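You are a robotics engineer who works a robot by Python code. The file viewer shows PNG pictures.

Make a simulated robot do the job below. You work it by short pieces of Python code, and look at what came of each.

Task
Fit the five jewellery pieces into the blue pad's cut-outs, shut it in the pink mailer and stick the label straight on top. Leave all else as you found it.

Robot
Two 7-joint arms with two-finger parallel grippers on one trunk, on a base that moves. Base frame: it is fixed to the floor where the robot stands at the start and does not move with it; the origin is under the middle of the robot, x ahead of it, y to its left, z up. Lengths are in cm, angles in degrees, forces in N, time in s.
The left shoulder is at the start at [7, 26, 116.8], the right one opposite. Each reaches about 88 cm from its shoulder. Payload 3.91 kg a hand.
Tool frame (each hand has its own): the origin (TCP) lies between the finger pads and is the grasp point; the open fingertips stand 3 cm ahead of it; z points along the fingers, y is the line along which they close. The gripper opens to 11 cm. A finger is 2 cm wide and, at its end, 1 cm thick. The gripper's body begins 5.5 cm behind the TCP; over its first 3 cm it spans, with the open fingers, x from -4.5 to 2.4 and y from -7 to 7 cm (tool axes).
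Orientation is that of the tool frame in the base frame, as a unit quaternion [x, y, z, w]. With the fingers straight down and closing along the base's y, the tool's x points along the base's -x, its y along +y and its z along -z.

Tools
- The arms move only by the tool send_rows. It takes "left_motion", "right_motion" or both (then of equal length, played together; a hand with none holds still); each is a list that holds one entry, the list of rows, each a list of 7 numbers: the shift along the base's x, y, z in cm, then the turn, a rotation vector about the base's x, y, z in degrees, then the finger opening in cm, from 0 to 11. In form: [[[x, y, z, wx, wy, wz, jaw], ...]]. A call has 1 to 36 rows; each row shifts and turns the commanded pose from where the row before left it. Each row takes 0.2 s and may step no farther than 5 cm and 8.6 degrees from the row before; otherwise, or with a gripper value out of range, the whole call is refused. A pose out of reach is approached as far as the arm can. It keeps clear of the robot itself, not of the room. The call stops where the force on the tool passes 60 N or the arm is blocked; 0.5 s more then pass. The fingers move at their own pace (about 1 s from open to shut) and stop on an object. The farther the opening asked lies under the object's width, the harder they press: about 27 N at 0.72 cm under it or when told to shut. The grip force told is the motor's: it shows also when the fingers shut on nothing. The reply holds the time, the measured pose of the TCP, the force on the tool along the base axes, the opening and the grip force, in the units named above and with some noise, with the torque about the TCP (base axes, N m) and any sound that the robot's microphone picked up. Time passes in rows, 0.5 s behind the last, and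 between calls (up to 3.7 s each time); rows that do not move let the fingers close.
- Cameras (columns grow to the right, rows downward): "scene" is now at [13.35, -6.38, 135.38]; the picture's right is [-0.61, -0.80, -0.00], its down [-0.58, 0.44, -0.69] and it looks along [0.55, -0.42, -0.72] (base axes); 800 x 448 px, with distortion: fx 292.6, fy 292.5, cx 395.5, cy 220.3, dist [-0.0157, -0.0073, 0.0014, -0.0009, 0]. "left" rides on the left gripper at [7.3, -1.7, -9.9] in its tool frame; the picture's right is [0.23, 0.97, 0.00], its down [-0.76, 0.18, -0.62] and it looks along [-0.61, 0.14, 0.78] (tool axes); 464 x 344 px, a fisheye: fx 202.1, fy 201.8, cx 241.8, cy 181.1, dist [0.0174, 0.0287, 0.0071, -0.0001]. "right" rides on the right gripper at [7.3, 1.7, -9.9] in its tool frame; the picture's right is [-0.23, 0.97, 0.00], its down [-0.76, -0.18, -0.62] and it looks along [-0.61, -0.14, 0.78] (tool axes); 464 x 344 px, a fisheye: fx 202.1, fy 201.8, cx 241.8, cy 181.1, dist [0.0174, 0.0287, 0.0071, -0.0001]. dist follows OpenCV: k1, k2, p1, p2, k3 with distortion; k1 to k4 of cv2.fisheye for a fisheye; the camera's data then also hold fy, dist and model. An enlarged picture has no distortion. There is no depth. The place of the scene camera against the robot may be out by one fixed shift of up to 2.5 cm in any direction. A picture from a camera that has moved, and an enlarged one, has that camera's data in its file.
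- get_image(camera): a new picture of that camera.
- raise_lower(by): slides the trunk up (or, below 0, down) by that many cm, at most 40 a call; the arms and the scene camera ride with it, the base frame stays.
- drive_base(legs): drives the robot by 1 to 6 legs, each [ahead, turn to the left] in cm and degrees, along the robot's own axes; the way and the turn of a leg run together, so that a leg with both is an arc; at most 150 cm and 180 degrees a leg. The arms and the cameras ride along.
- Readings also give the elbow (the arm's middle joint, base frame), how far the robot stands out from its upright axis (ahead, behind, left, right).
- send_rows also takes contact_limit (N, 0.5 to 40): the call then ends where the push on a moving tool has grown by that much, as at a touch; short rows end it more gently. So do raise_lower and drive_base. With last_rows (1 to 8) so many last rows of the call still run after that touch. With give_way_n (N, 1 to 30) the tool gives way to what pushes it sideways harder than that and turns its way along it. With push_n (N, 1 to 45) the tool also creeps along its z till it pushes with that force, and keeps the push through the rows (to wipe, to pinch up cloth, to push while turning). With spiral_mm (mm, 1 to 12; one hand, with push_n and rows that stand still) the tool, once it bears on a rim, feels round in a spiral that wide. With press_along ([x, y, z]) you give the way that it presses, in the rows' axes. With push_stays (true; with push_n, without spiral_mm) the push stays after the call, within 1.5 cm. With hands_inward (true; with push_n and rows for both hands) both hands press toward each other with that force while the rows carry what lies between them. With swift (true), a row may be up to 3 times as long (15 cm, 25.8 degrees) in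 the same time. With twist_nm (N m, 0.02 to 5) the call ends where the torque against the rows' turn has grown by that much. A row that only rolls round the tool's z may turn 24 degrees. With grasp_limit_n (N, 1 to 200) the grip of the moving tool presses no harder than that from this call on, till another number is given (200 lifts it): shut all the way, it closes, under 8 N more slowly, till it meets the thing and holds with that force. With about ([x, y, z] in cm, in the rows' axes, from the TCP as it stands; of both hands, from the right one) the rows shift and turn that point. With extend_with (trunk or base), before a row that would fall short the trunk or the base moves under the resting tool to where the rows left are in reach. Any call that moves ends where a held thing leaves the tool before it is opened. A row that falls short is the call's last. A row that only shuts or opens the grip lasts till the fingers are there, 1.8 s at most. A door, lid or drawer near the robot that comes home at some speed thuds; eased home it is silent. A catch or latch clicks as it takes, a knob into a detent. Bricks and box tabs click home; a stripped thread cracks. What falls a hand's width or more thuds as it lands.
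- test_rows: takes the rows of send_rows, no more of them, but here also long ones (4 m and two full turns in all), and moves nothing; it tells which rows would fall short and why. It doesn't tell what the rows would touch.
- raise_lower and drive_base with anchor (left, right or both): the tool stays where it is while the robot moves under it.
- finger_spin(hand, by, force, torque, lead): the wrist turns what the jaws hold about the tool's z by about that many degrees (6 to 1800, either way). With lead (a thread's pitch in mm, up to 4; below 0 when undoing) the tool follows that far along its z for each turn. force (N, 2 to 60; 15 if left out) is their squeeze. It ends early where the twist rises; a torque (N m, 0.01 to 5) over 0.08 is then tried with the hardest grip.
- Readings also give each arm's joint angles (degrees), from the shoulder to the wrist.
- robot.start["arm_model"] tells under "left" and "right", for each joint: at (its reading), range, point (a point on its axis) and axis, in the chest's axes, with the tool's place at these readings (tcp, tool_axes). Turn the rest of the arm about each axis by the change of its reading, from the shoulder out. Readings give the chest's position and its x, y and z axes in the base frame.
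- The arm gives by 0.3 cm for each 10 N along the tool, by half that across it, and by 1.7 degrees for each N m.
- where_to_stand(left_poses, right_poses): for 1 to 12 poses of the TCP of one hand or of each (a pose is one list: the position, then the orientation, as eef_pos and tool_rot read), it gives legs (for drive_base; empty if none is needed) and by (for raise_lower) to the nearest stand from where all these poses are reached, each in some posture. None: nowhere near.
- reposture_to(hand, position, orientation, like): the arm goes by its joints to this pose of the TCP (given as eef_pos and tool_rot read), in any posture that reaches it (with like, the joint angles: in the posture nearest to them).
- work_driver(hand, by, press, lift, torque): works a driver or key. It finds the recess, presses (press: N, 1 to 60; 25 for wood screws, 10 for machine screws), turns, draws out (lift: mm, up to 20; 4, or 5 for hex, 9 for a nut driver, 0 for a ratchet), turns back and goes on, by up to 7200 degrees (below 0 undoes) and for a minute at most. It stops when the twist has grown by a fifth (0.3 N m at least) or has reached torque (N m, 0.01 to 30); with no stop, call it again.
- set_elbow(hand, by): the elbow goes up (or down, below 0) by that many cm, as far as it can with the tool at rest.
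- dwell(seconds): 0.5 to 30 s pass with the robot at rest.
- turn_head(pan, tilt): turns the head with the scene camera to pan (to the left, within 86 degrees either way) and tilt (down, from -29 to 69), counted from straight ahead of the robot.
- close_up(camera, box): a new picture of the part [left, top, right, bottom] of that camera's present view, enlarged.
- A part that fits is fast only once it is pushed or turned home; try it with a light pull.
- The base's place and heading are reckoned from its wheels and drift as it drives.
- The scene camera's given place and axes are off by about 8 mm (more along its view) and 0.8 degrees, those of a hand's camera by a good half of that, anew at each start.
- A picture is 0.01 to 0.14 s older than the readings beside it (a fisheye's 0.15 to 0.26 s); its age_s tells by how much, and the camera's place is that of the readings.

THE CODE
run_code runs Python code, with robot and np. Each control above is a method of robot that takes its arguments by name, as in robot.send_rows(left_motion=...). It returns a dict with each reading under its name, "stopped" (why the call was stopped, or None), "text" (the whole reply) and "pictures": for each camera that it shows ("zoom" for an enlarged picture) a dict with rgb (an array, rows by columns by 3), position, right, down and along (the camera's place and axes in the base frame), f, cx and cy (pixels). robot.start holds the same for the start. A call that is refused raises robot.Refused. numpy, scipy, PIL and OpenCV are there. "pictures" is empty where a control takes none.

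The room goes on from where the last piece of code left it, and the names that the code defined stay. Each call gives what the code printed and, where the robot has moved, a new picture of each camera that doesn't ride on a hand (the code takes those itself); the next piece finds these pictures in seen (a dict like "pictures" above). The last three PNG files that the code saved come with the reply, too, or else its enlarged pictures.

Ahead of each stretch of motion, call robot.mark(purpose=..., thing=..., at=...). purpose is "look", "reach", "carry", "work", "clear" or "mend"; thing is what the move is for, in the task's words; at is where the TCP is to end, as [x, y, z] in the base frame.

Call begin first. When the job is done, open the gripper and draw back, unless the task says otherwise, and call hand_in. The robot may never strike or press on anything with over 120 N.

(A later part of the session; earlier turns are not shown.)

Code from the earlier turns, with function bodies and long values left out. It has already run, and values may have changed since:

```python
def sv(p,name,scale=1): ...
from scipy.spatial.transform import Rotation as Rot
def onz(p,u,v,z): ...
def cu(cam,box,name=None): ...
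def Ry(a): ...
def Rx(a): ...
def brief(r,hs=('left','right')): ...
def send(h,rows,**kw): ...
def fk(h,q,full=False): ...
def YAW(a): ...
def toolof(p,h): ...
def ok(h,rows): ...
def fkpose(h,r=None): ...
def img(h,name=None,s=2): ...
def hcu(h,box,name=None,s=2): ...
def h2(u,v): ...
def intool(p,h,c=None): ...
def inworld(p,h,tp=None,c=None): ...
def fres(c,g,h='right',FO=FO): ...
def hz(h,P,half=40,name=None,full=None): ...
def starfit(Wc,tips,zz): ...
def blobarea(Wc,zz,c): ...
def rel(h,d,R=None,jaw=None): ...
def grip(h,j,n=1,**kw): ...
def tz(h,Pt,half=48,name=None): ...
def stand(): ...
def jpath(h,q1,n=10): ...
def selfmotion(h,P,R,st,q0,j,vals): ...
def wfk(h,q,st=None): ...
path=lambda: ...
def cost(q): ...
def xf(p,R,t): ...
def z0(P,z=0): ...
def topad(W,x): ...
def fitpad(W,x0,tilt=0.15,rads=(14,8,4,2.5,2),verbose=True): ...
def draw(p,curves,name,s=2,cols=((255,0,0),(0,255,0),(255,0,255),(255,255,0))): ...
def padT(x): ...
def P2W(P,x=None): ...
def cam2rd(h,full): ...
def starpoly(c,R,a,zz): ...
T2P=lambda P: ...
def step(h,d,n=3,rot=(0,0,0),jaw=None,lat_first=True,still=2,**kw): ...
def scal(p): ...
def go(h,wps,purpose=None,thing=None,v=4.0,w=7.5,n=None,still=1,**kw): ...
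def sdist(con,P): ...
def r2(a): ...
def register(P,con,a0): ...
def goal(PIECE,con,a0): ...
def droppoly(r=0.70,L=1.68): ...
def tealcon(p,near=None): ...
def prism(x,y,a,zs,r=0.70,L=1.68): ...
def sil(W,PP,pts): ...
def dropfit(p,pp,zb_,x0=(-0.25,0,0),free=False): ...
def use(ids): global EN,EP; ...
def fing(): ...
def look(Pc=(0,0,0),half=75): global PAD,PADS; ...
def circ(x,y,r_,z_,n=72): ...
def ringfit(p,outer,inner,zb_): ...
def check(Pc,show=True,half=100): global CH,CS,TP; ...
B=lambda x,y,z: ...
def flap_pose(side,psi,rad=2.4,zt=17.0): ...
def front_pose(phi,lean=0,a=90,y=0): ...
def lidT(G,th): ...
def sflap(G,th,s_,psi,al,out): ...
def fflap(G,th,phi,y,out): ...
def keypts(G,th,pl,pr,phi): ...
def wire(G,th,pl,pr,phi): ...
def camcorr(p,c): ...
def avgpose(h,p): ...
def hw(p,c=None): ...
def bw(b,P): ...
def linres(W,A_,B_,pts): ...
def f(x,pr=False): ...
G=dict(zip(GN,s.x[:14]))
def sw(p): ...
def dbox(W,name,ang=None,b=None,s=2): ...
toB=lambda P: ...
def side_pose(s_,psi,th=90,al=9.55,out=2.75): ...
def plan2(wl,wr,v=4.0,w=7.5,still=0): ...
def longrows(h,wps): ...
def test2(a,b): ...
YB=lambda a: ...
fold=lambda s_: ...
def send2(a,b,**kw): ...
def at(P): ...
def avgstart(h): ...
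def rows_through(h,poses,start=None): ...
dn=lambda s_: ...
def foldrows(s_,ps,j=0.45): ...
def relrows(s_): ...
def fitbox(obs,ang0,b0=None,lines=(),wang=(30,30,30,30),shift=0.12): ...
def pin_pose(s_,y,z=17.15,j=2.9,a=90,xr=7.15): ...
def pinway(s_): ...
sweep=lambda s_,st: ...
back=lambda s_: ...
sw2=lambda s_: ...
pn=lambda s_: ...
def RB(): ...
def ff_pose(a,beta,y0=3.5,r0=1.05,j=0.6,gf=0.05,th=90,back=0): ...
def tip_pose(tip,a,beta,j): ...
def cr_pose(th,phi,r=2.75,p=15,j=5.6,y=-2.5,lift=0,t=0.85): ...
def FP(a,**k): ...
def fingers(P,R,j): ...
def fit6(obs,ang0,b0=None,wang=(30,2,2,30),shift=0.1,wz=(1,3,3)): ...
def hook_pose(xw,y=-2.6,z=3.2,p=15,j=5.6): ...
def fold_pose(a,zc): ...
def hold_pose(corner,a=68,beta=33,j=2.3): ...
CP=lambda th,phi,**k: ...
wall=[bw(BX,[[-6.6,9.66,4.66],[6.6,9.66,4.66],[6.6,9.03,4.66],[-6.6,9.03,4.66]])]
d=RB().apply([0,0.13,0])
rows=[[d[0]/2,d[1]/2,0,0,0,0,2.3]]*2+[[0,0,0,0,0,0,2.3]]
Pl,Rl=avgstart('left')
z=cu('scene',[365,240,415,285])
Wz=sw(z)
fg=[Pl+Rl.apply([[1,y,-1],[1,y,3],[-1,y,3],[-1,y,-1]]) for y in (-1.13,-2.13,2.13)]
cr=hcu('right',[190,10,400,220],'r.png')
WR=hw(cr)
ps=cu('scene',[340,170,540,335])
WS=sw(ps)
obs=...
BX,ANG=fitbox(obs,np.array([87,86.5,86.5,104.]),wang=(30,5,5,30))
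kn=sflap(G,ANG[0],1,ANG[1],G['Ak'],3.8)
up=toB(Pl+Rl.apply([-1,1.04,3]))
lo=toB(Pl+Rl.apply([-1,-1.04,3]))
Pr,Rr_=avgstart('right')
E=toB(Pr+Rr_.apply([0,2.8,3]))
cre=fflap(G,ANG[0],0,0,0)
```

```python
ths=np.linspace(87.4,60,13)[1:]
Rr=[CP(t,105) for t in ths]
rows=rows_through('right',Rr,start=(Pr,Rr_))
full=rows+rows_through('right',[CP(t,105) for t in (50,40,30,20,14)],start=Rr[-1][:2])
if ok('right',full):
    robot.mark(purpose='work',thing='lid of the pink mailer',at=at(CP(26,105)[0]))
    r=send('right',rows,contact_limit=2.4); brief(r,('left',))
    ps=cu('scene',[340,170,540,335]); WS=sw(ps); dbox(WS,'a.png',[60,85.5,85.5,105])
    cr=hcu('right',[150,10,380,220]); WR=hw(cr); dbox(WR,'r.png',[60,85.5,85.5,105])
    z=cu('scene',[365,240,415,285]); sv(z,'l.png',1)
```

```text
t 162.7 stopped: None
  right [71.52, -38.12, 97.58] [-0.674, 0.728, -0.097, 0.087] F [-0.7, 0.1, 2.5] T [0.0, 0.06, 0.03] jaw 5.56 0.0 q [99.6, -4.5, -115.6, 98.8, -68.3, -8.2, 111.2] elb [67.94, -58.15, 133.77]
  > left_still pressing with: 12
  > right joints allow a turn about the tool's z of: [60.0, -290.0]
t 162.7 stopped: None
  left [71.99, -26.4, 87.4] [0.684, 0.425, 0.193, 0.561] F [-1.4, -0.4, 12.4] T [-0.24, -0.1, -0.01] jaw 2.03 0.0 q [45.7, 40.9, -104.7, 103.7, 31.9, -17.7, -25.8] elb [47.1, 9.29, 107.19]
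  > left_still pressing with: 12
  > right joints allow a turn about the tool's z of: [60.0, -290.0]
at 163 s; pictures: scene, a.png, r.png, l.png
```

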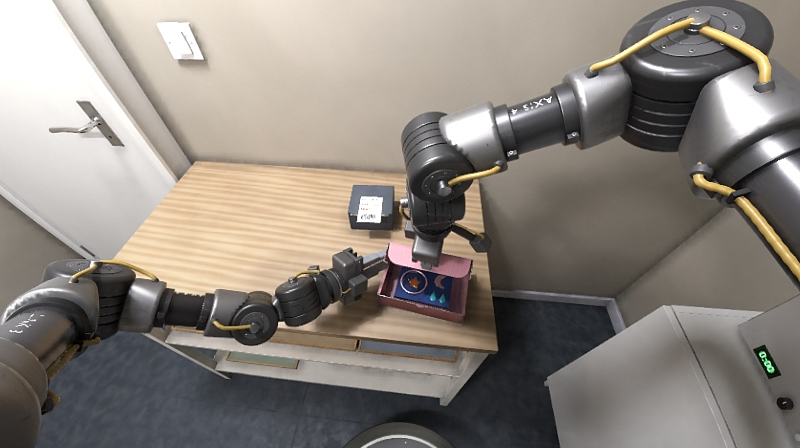

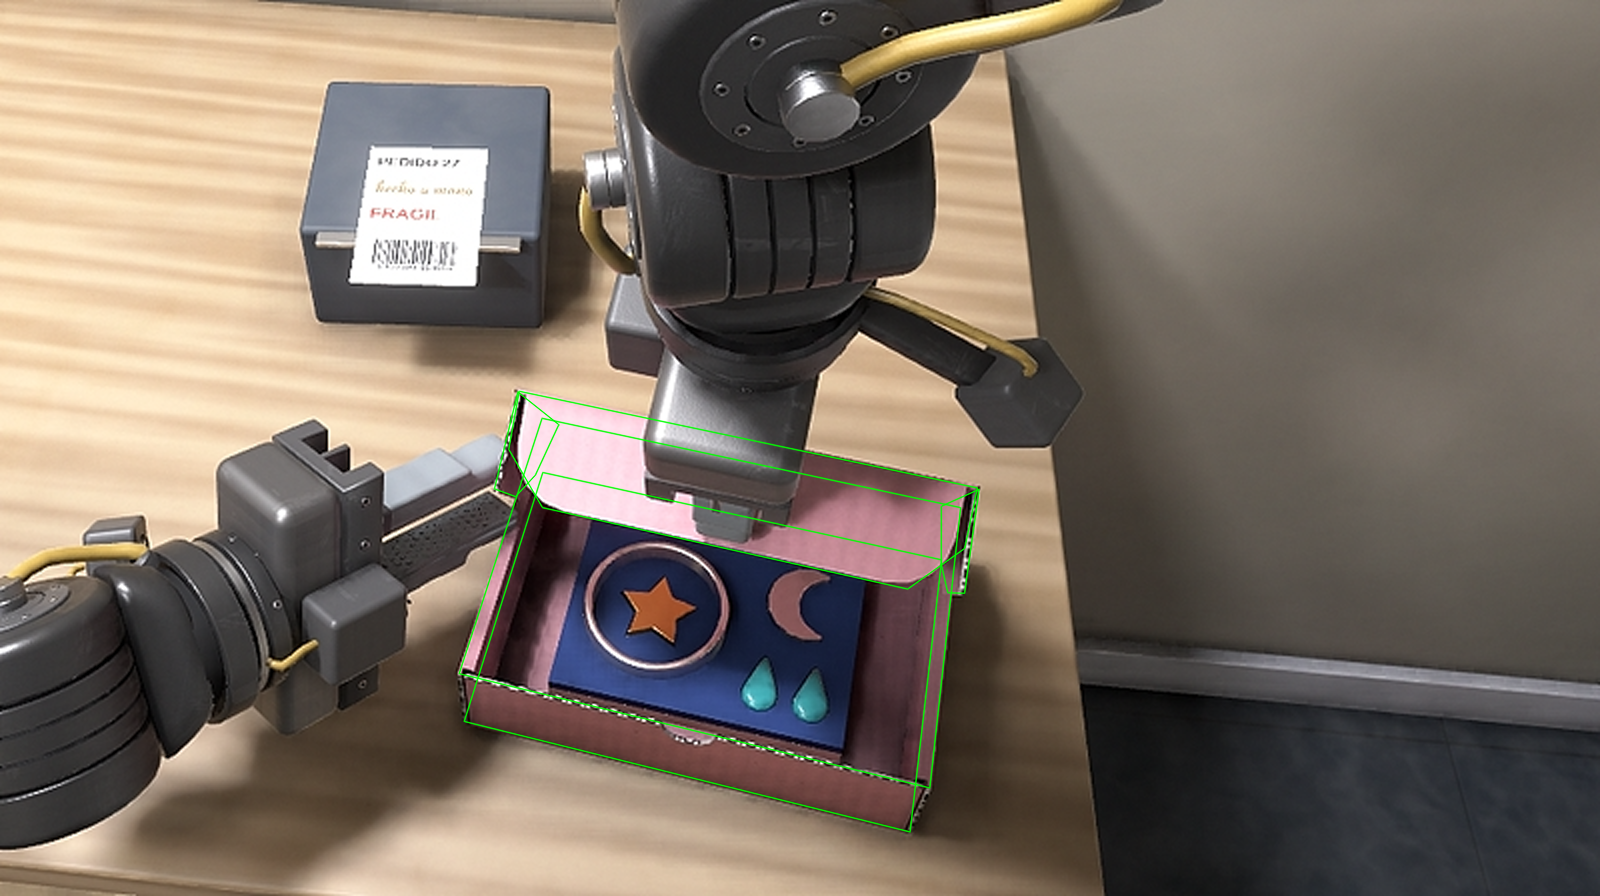

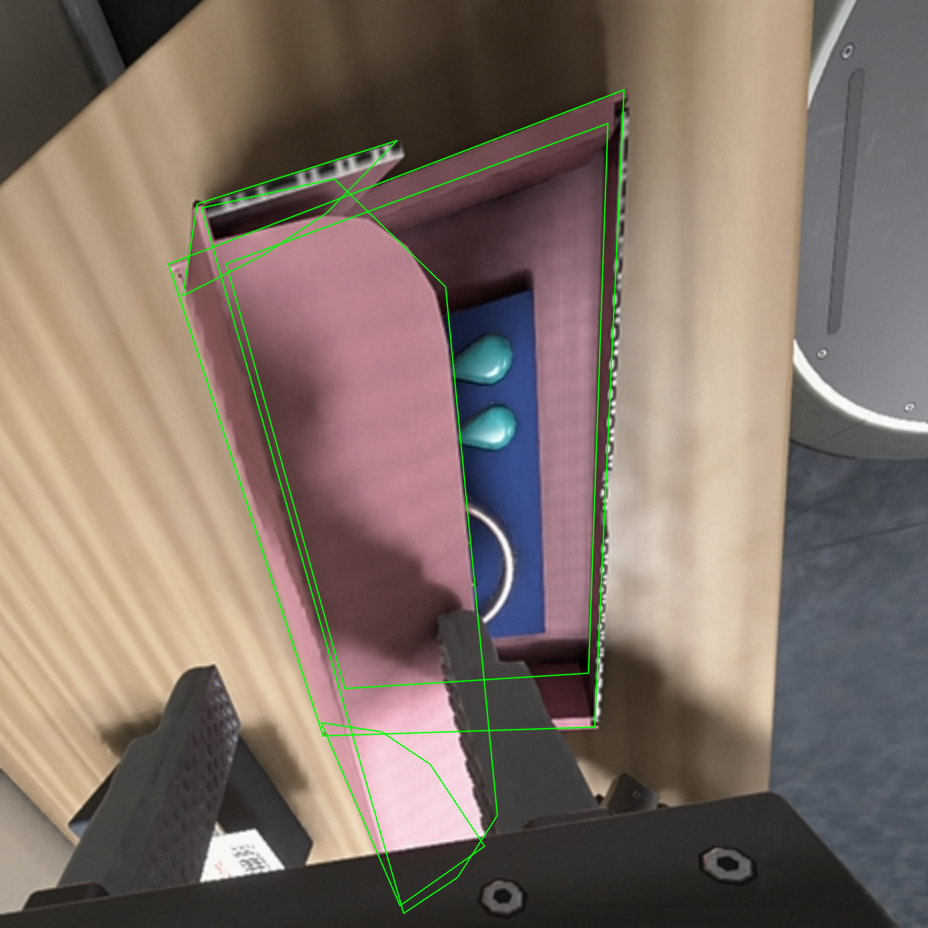

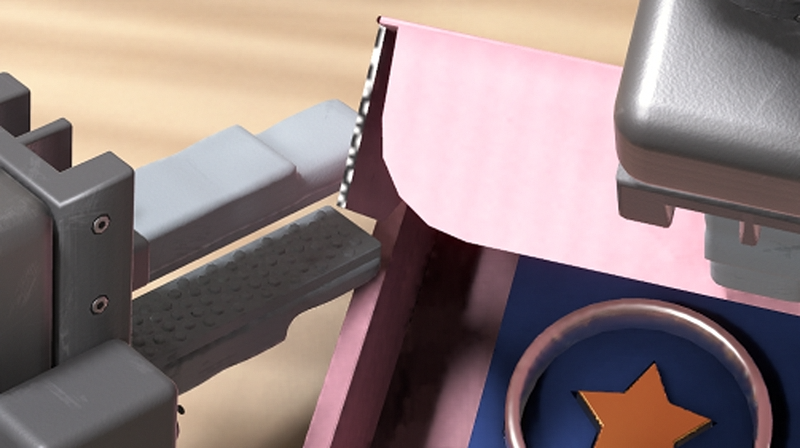

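```python
Pr,Rr_=avgstart('right')
Rr=[CP(t,106) for t in np.linspace(60,24,17)[1:]]
rows=rows_through('right',Rr,start=(Pr,Rr_))
r=send('right',rows,contact_limit=2.8); brief(r,('left',))
ps=cu('scene',[340,170,540,335]); WS=sw(ps); dbox(WS,'a.png',[24,87,87,106])
cr=hcu('right',[110,20,330,220],'r.png'); WR=hw(cr)
z=cu('scene',[365,255,435,315]); Wz=sw(z); sv(z,'l.png',2)
```

```text
t 165.3 stopped: stopped in row 10 (right hand): the force on the tool changed by as much as was asked; the commanded pose now lies on the row's line, as far along as the tool got
  right [69.09, -38.06, 94.31] [-0.676, 0.725, -0.095, 0.09] F [0.9, -0.3, 1.1] T [0.04, -0.04, 0.01] jaw 5.64 1.5 q [96.0, -5.8, -117.8, 101.1, -67.0, -13.1, 114.5] elb [67.58, -57.27, 131.57]
  > left_still pressing with: 12
  > right joints allow a turn about the tool's z of: [60.0, -300.0]
  > stopped in row 10 (right hand): the force on the tool changed by as much as was asked; the commanded pose now lies on the row's line, as far along as the tool got
t 165.3 stopped: stopped in row 10 (right hand): the force on the tool changed by as much as was asked; the commanded pose now lies on the row's line, as far along as the tool got
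  left [72.0, -26.39, 87.39] [0.684, 0.425, 0.192, 0.561] F [-1.0, 0.4, 12.4] T [-0.25, -0.09, -0.02] jaw 2.03 0.1 q [45.7, 40.8, -104.7, 103.6, 31.9, -17.6, -25.8] elb [46.76, 9.44, 107.13]
  > left_still pressing with: 12
  > right joints allow a turn about the tool's z of: [60.0, -300.0]
  > stopped in row 10 (right hand): the force on the tool changed by as much as was asked; the commanded pose now lies on the row's line, as far along as the tool got
at 165 s; pictures: scene, a.png, r.png, l.png
```

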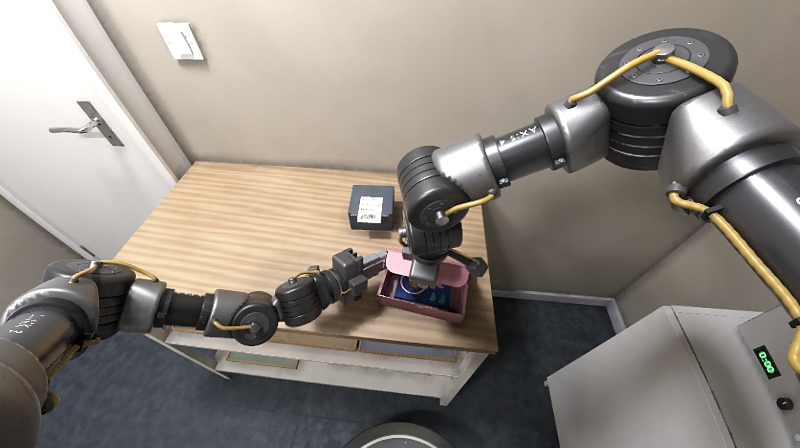

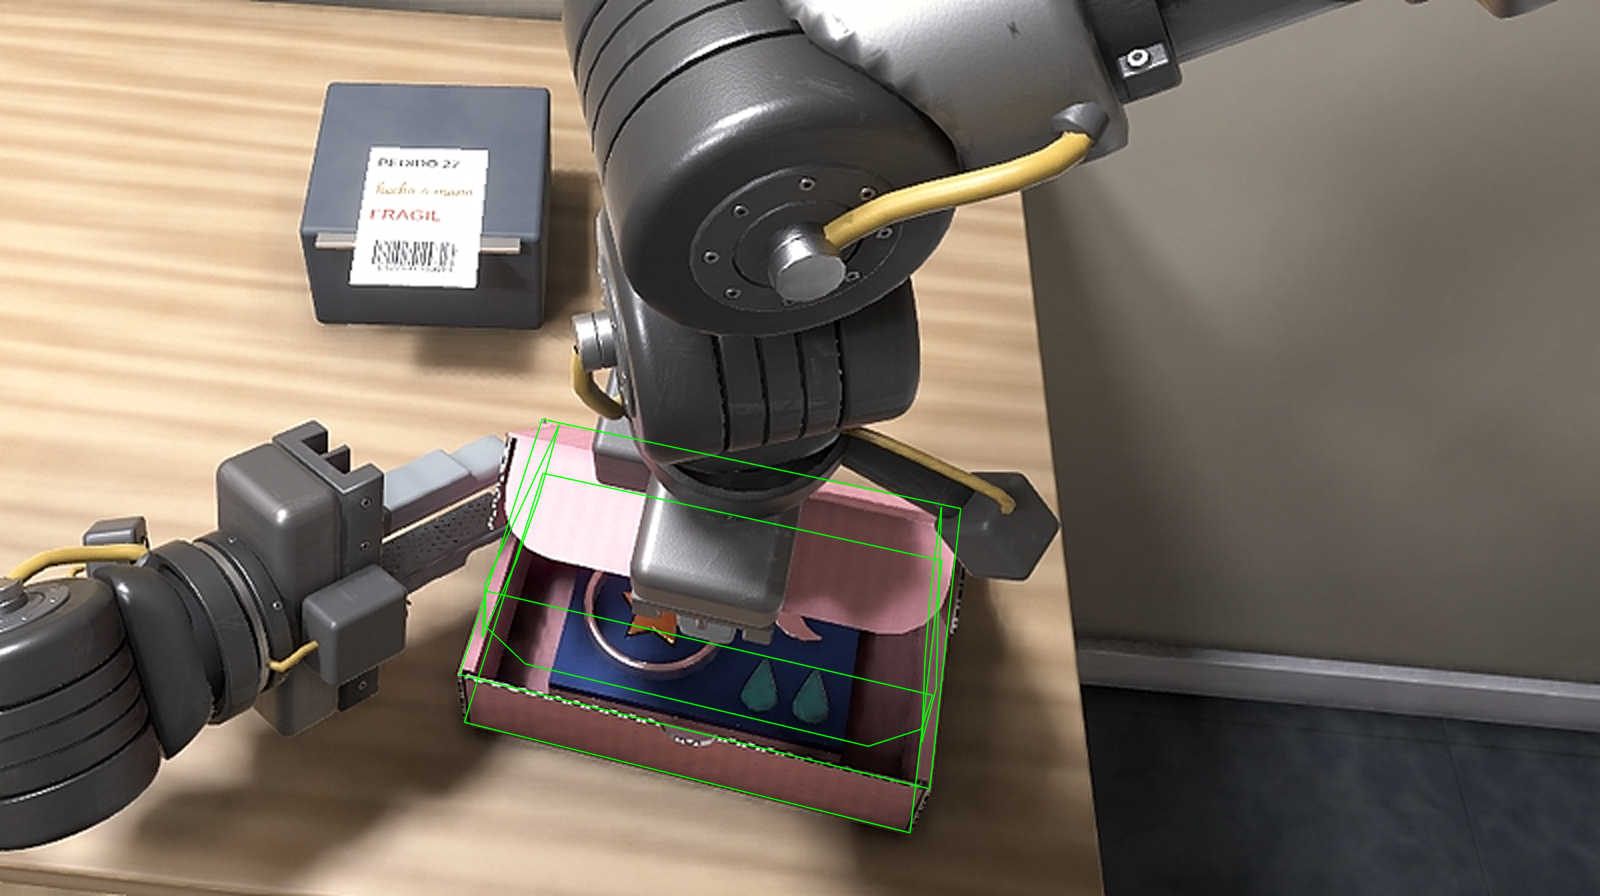

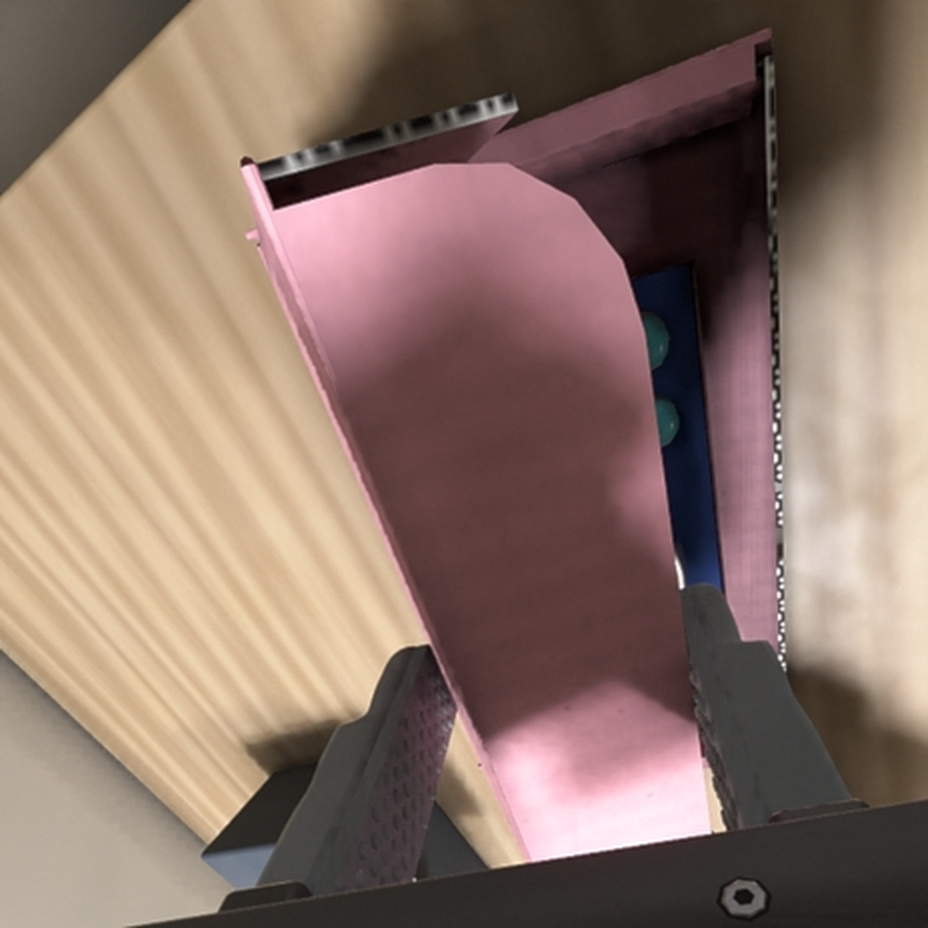

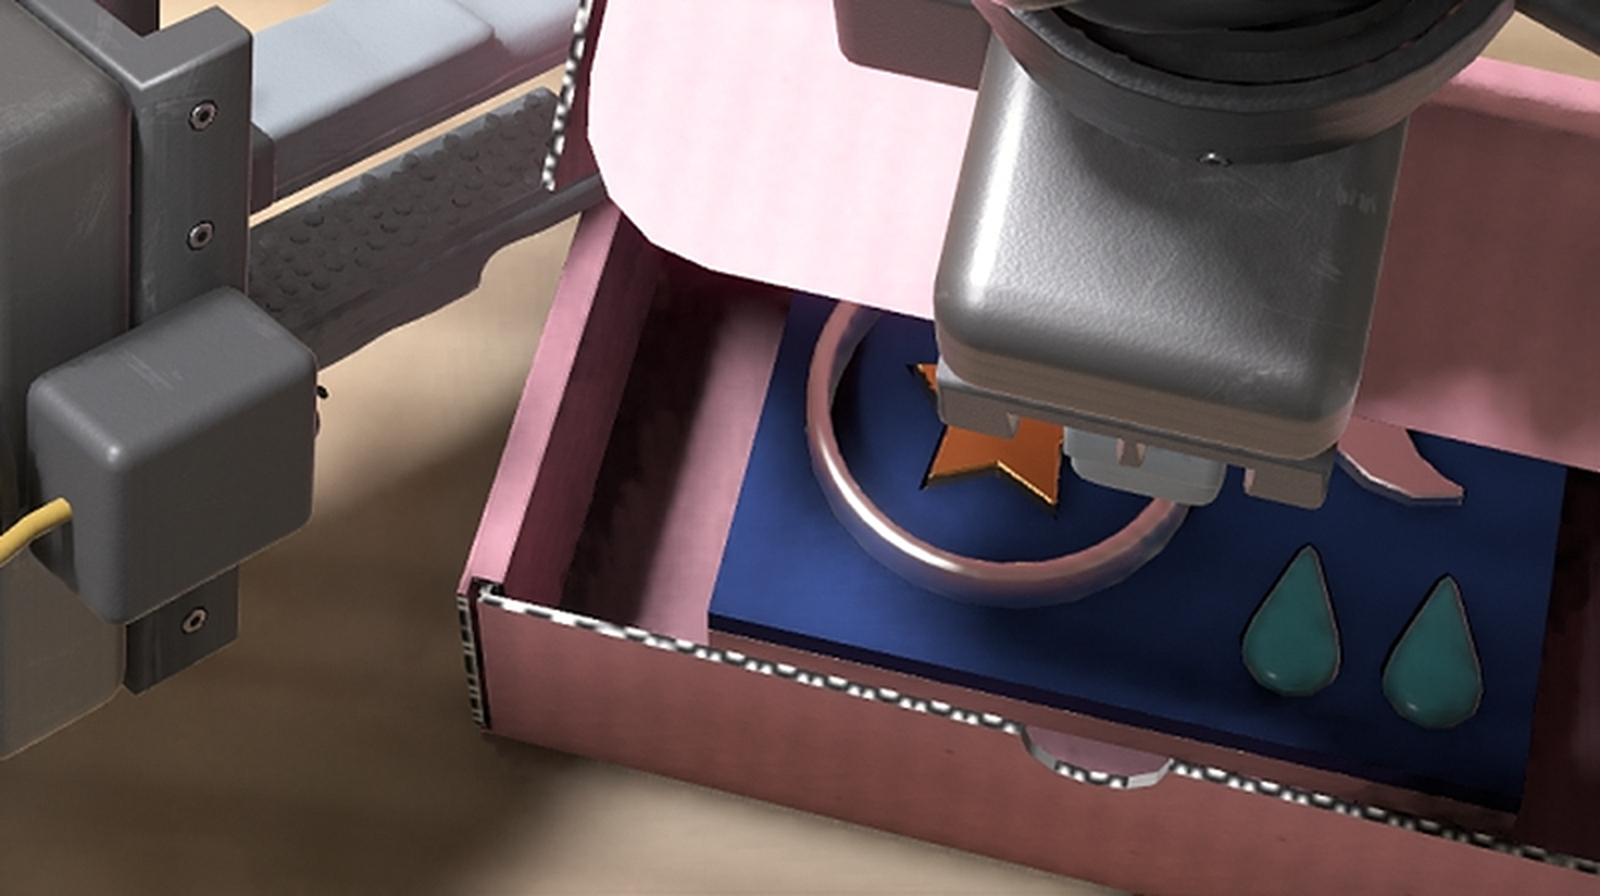

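```python
obs=[(WR,{'FRt':(771,28),'BRt':(245,234),'tipR':(512,93),'rootR':(255,163),('ffL','ffR'):[(650,380),(680,590),(708,820)],('lidL','lidR'):[(300,305),(425,618),(520,850)]}),
(WS,{'FLt':(457,670),'FLb':(463,723),'FRt':(935,786),'FRb':(913,834),'tipL':(488,530),'lidL':(509,433),('ffL','ffR'):[(590,566),(850,627)]})]
BX1,ANG=fitbox(obs,np.array([52,86.5,86.5,80.]),wang=(30,5,5,30))
Pr,Rr_=avgstart('right'); o,u,n=lidT(G,ANG[0])
for nm,y in (('front',2.8),('rear',-2.8)):
    E=toB(Pr+Rr_.apply([0,y,3])); print(nm,E,'along',(E-o)@u,'inward',(E-o)@n)
print('ff tip',fflap(G,ANG[0],ANG[3],0,4.25),'knee',sflap(G,ANG[0],1,ANG[1],5.78,3.8))
z=hcu('left',[190,100,330,210],'l.png'); WL=hw(z)
z=hcu('left',[232,112,282,160],'l2.png')
z=hcu('right',[160,25,260,90],'r.png')
```

```text
{'FRt': [0.1, 0.2], 'BRt': [0.3, -1.9], 'tipR': [-1.9, 0.3], 'rootR': [-6.3, 0.9]}
('ffL', 'ffR') [ 0.46 -0.8   0.22]
('lidL', 'lidR') [1.04 3.31 3.9 ]
{'FLt': [1.0, 1.9], 'FLb': [0.5, -0.7], 'FRt': [-2.7, 1.6], 'FRb': [-1.5, -0.5], 'tipL': [0.6, -2.9], 'lidL': [0.3, -0.0]}
('ffL', 'ffR') [0.56 0.01]
box [ 71.56 -38.16  -4.28] ang [52.84 85.58 85.79 83.33] cam [ 0.01 -0.03 -0.17 -0.01  0.03 -0.05]
front [-4.42 -0.03 10.68] along 11.438498738498774 inward 5.058213052590707
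rear [ 0.99 -0.02 12.14] along 9.331320680243332 inward -0.13020268941501462
ff tip [-5.02  0.   12.86] knee [0.01 9.11 6.94]
at 165 s; pictures: l.png, l2.png, r.png
```

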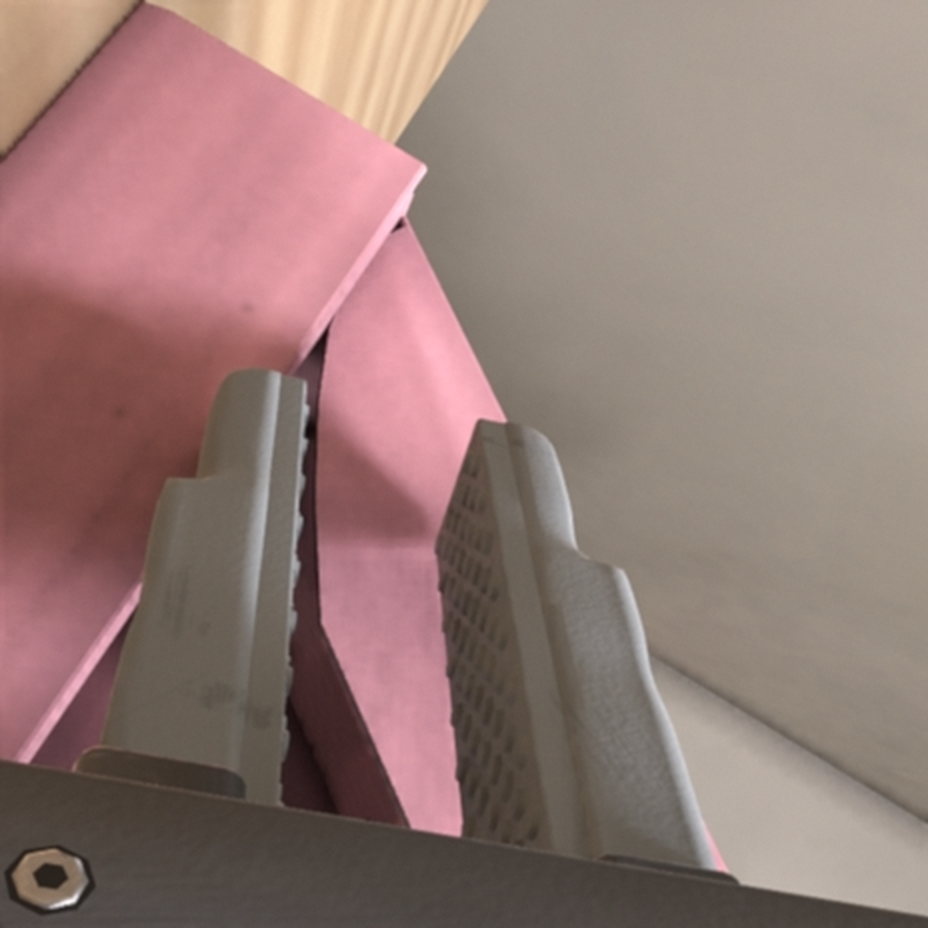

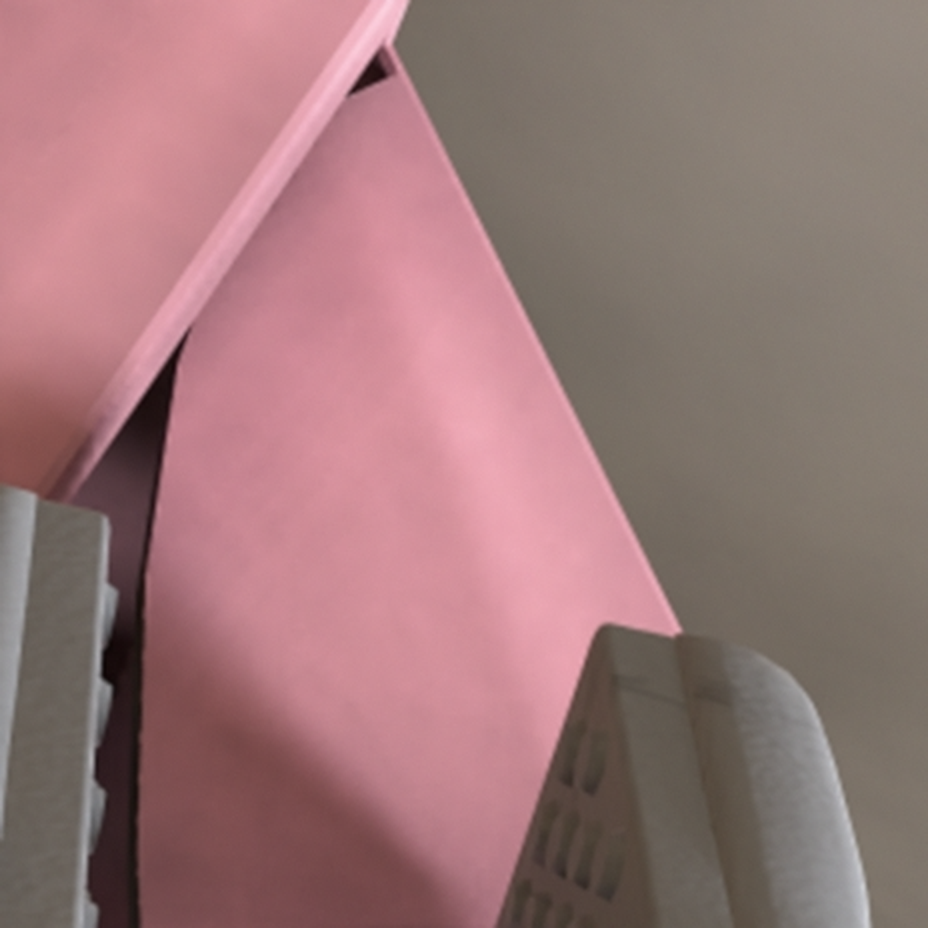

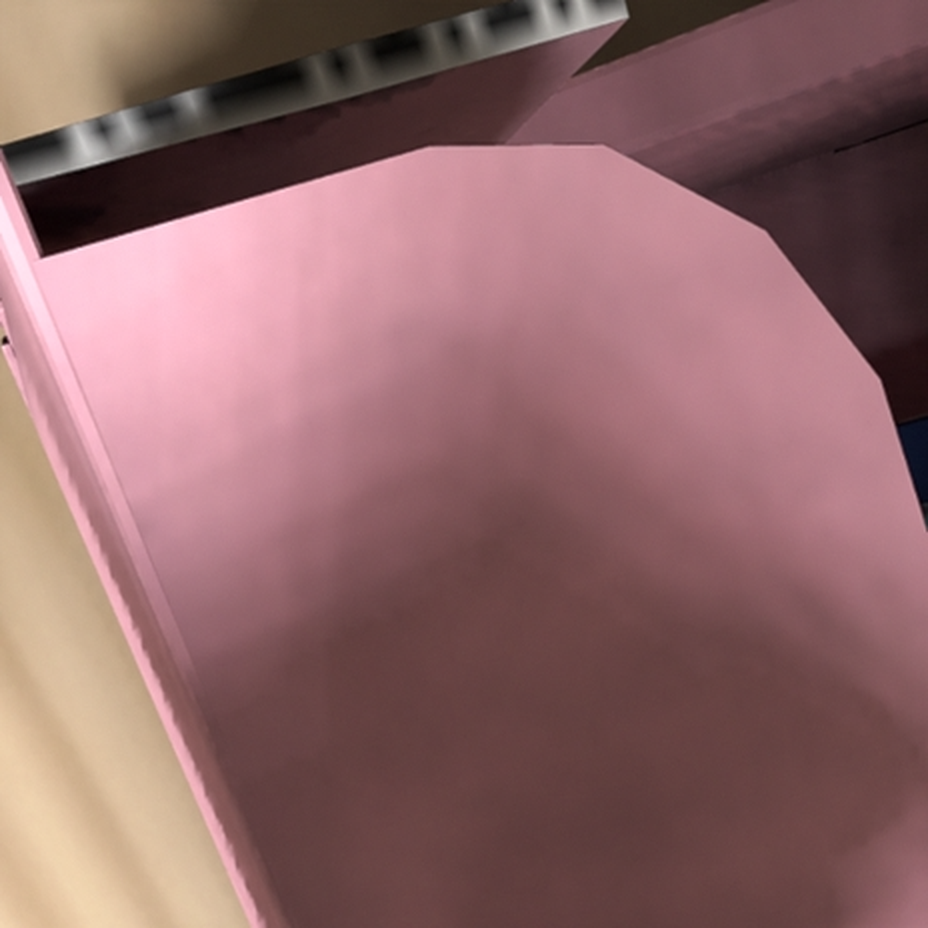

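```python
Pl,Rl=avgstart('left'); cp=bw(BX,[0.65,9.66,4.66]); ax=RB().apply([1,0,0]); Q=Rot.from_rotvec(-8*ax,degrees=True)
P2=cp+Q.apply(Pl-cp); R2=Q*Rl
for nm,pt in (('body',[2.4,-5.6,-5.5]),('cam',[9.5,-3.5,-8.5]),('wrist',[5,-6.5,-19])): print(nm,toB(Pl+Rl.apply(pt)).round(1),toB(P2+R2.apply(pt)).round(1))
print('pad corner',toB(P2+R2.apply([-1,-1.02,3])),'metal corner',toB(P2+R2.apply([-1,-2.02,3])))
d=RB().apply([0,0.04,0])/3
rows=[[d[0],d[1],0,*(-8/3*ax),2.3]]*3
rows=[list(map(float,x)) for x in rows]
robot.mark(purpose='mend',thing='left fingers too near the side flap',at=at(P2))
r=send('left',rows,push_n=12,press_along=[0,0,-1],push_stays=True,about=[float(x) for x in cp-Pl]); brief(r,('right',))
Pl,Rl=avgstart('left'); print('pad corner',toB(Pl+Rl.apply([-1,-1.02,3])),'metal corner',toB(Pl+Rl.apply([-1,-2.02,3])))
z=cu('scene',[365,255,415,305]); Wz=sw(z)
fg=[Pl+Rl.apply([[1,y,-1],[1,y,3],[-1,y,3],[-1,y,-1]]) for y in (-1.02,-2.02,2.02)]
draw(Wz,[fg,wall],'a.png',2)
z=hcu('left',[190,100,330,210],'l.png')
```

```text
body [-5.6 16.6  3.4] [-5.6 16.4  2.4]
cam [-3.6 24.3  4.7] [-3.6 24.1  2.7]
wrist [-15.2  26.2   6. ] [-15.2  26.2   3.7]
pad corner [0.97 9.38 5.89] metal corner [0.61 9.24 4.97]
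t 166.4 stopped: None
  left [71.94, -26.12, 87.23] [0.646, 0.439, 0.159, 0.604] F [-1.3, 1.3, 11.1] T [-0.27, -0.08, -0.02] jaw 2.08 0.1 q [43.1, 40.8, -103.2, 100.0, 34.3, -9.6, -20.4] elb [45.92, 9.27, 106.24]
  > left_still pressing with: 12
  > left joints allow a turn about the tool's z of: [160.0, -210.0]
t 166.4 stopped: None
  right [69.08, -38.06, 94.31] [-0.676, 0.725, -0.094, 0.089] F [-0.4, 0.0, 0.7] T [-0.01, -0.07, -0.02] jaw 5.65 1.7 q [96.0, -5.8, -117.8, 101.1, -67.0, -13.1, 114.5] elb [67.58, -57.27, 131.57]
  > left_still pressing with: 12
  > left joints allow a turn about the tool's z of: [160.0, -210.0]
pad corner [0.92 9.38 6.  ] metal corner [0.56 9.24 5.08]
at 166 s; pictures: scene, a.png, l.png
```

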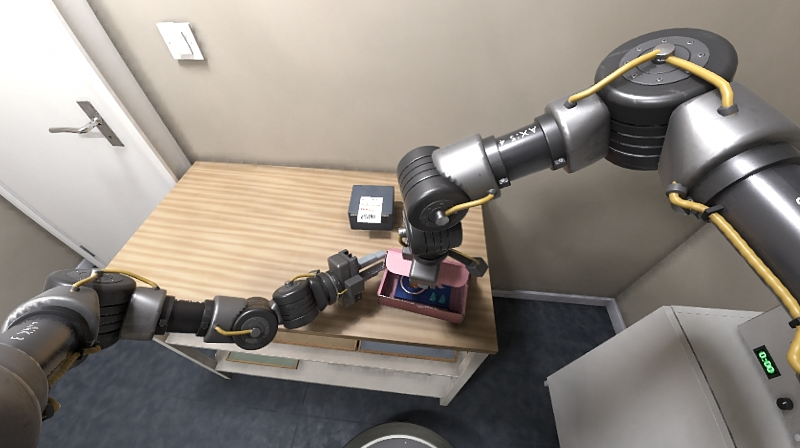

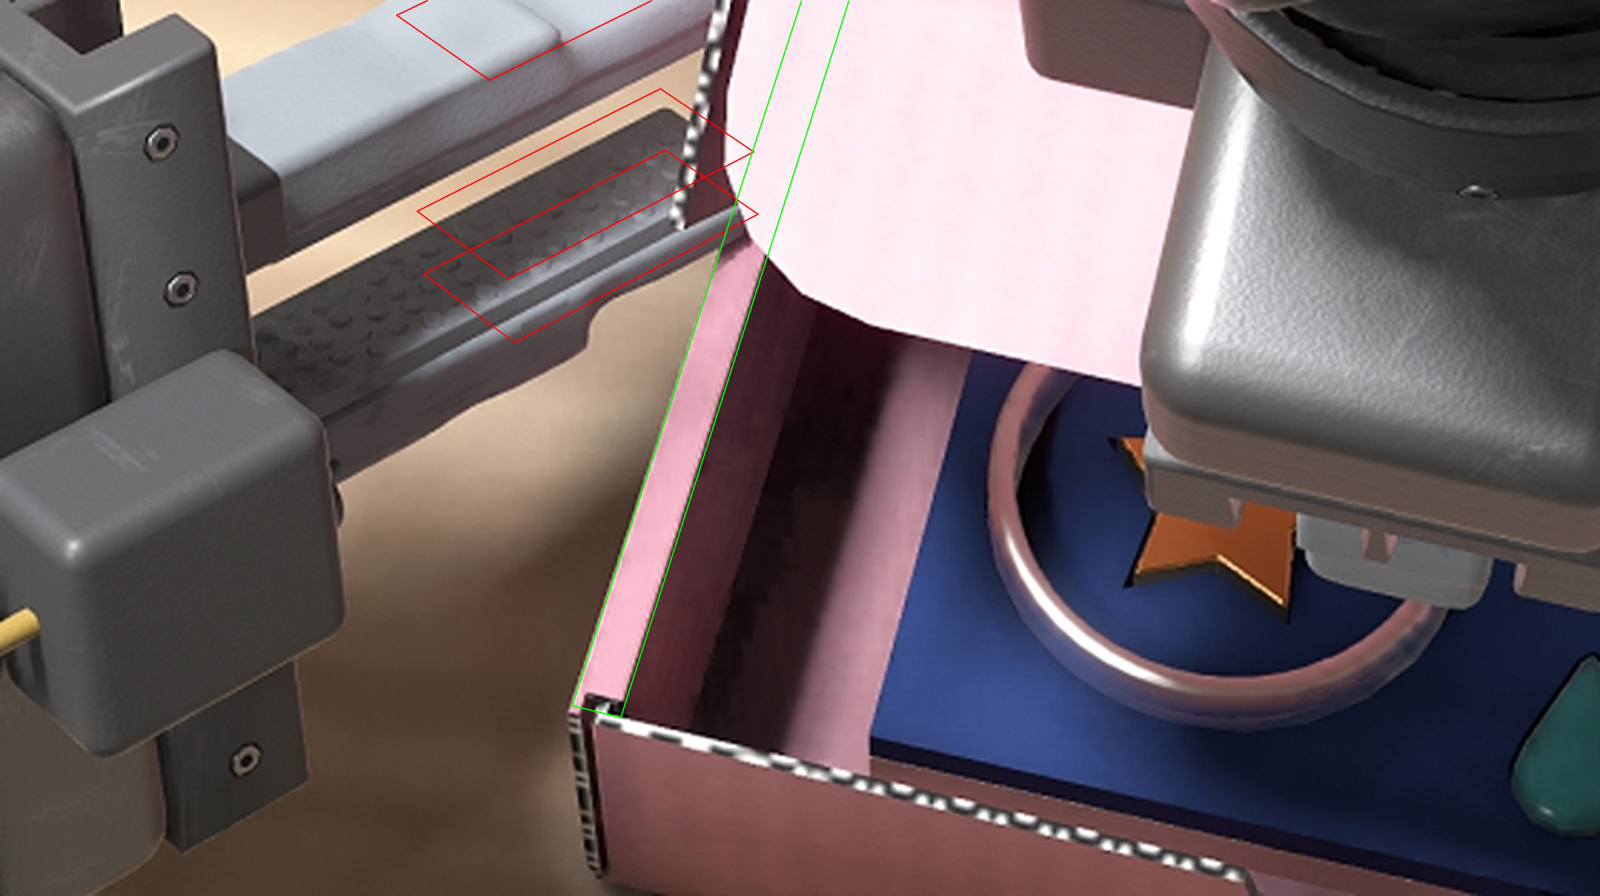

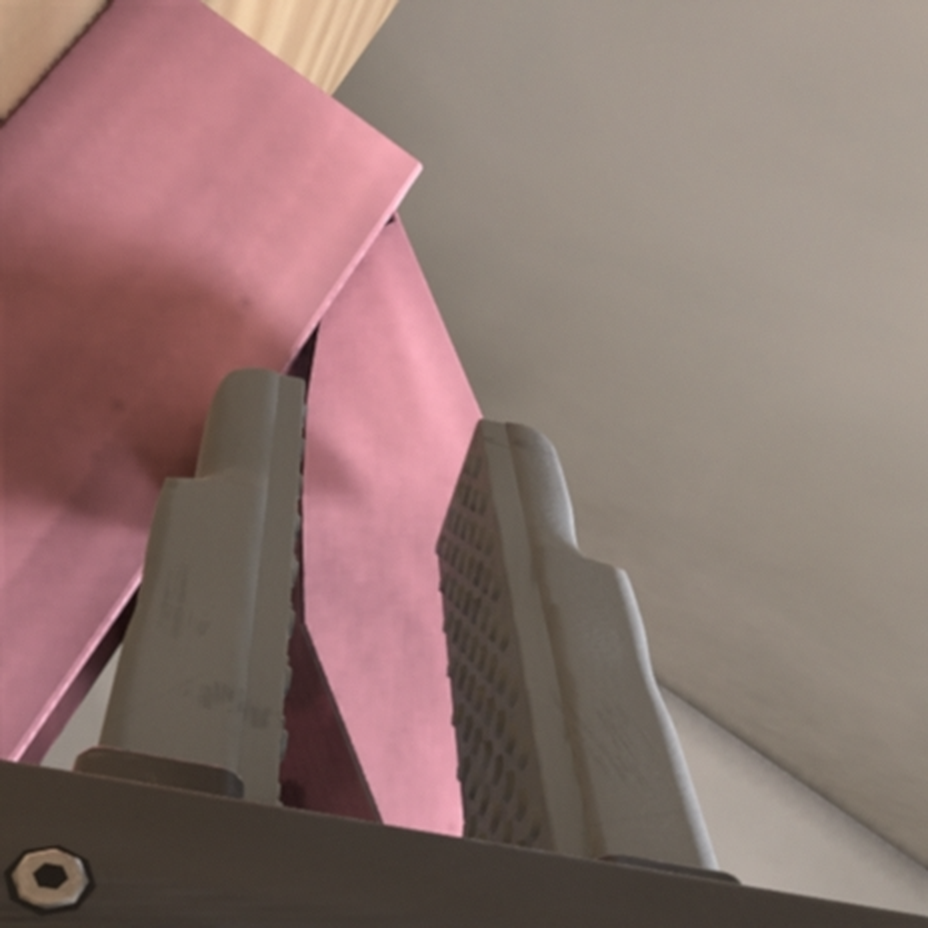

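```python
def rp(th,p,j,al=9.33,y=0,off=0.12):
    o,u,n=lidT(G,th); E=o+al*u-off*n+[0,y,0]
    Rb=Ry(-p)*YAW(-90); z=Rb.apply([0,0,1]); c=Ry(-p).apply([1,0,0]); return bw(BX,E-j/2*c-3*z),RB()*Rb,j
Pr,Rr_=avgstart('right')
ss=np.linspace(0,1,15)[1:]
Rr=[rp(52.8-30.3*s_,15-13.5*s_,5.6+2.4*min(1,s_*2)) for s_ in ss]
rows=rows_through('right',Rr,start=(Pr,Rr_))
if ok('right',rows):
    robot.mark(purpose='work',thing='lid of the pink mailer',at=at(Rr[-1][0]))
    r=send('right',rows,contact_limit=3.5); brief(r,('left',))
    ps=cu('scene',[340,170,540,335]); WS=sw(ps); sv(ps,'a.png',2)
    cr=hcu('right',[110,20,370,220],'r.png'); WR=hw(cr)
    z=hcu('left',[190,100,330,210],'l.png')
```

```text
t 169.6 stopped: None
  right [65.47, -37.83, 91.27] [-0.681, 0.732, -0.009, 0.011] F [0.7, 0.2, 0.7] T [0.0, -0.04, 0.03] jaw 8.01 0.2 q [90.8, -3.7, -115.9, 97.7, -64.4, -4.2, 109.0] elb [68.22, -58.64, 128.32]
  > left_still pressing with: 12
  > right joints allow a turn about the tool's z of: [70.0, -290.0]
t 169.6 stopped: None
  left [71.95, -26.11, 87.23] [0.647, 0.439, 0.159, 0.604] F [-1.8, 0.7, 11.0] T [-0.25, -0.1, -0.01] jaw 2.09 0.1 q [43.1, 40.8, -103.3, 100.1, 34.2, -9.7, -20.4] elb [46.05, 9.15, 106.23]
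  > left_still pressing with: 12
  > right joints allow a turn about the tool's z of: [70.0, -290.0]
at 170 s; pictures: scene, a.png, r.png, l.png
```

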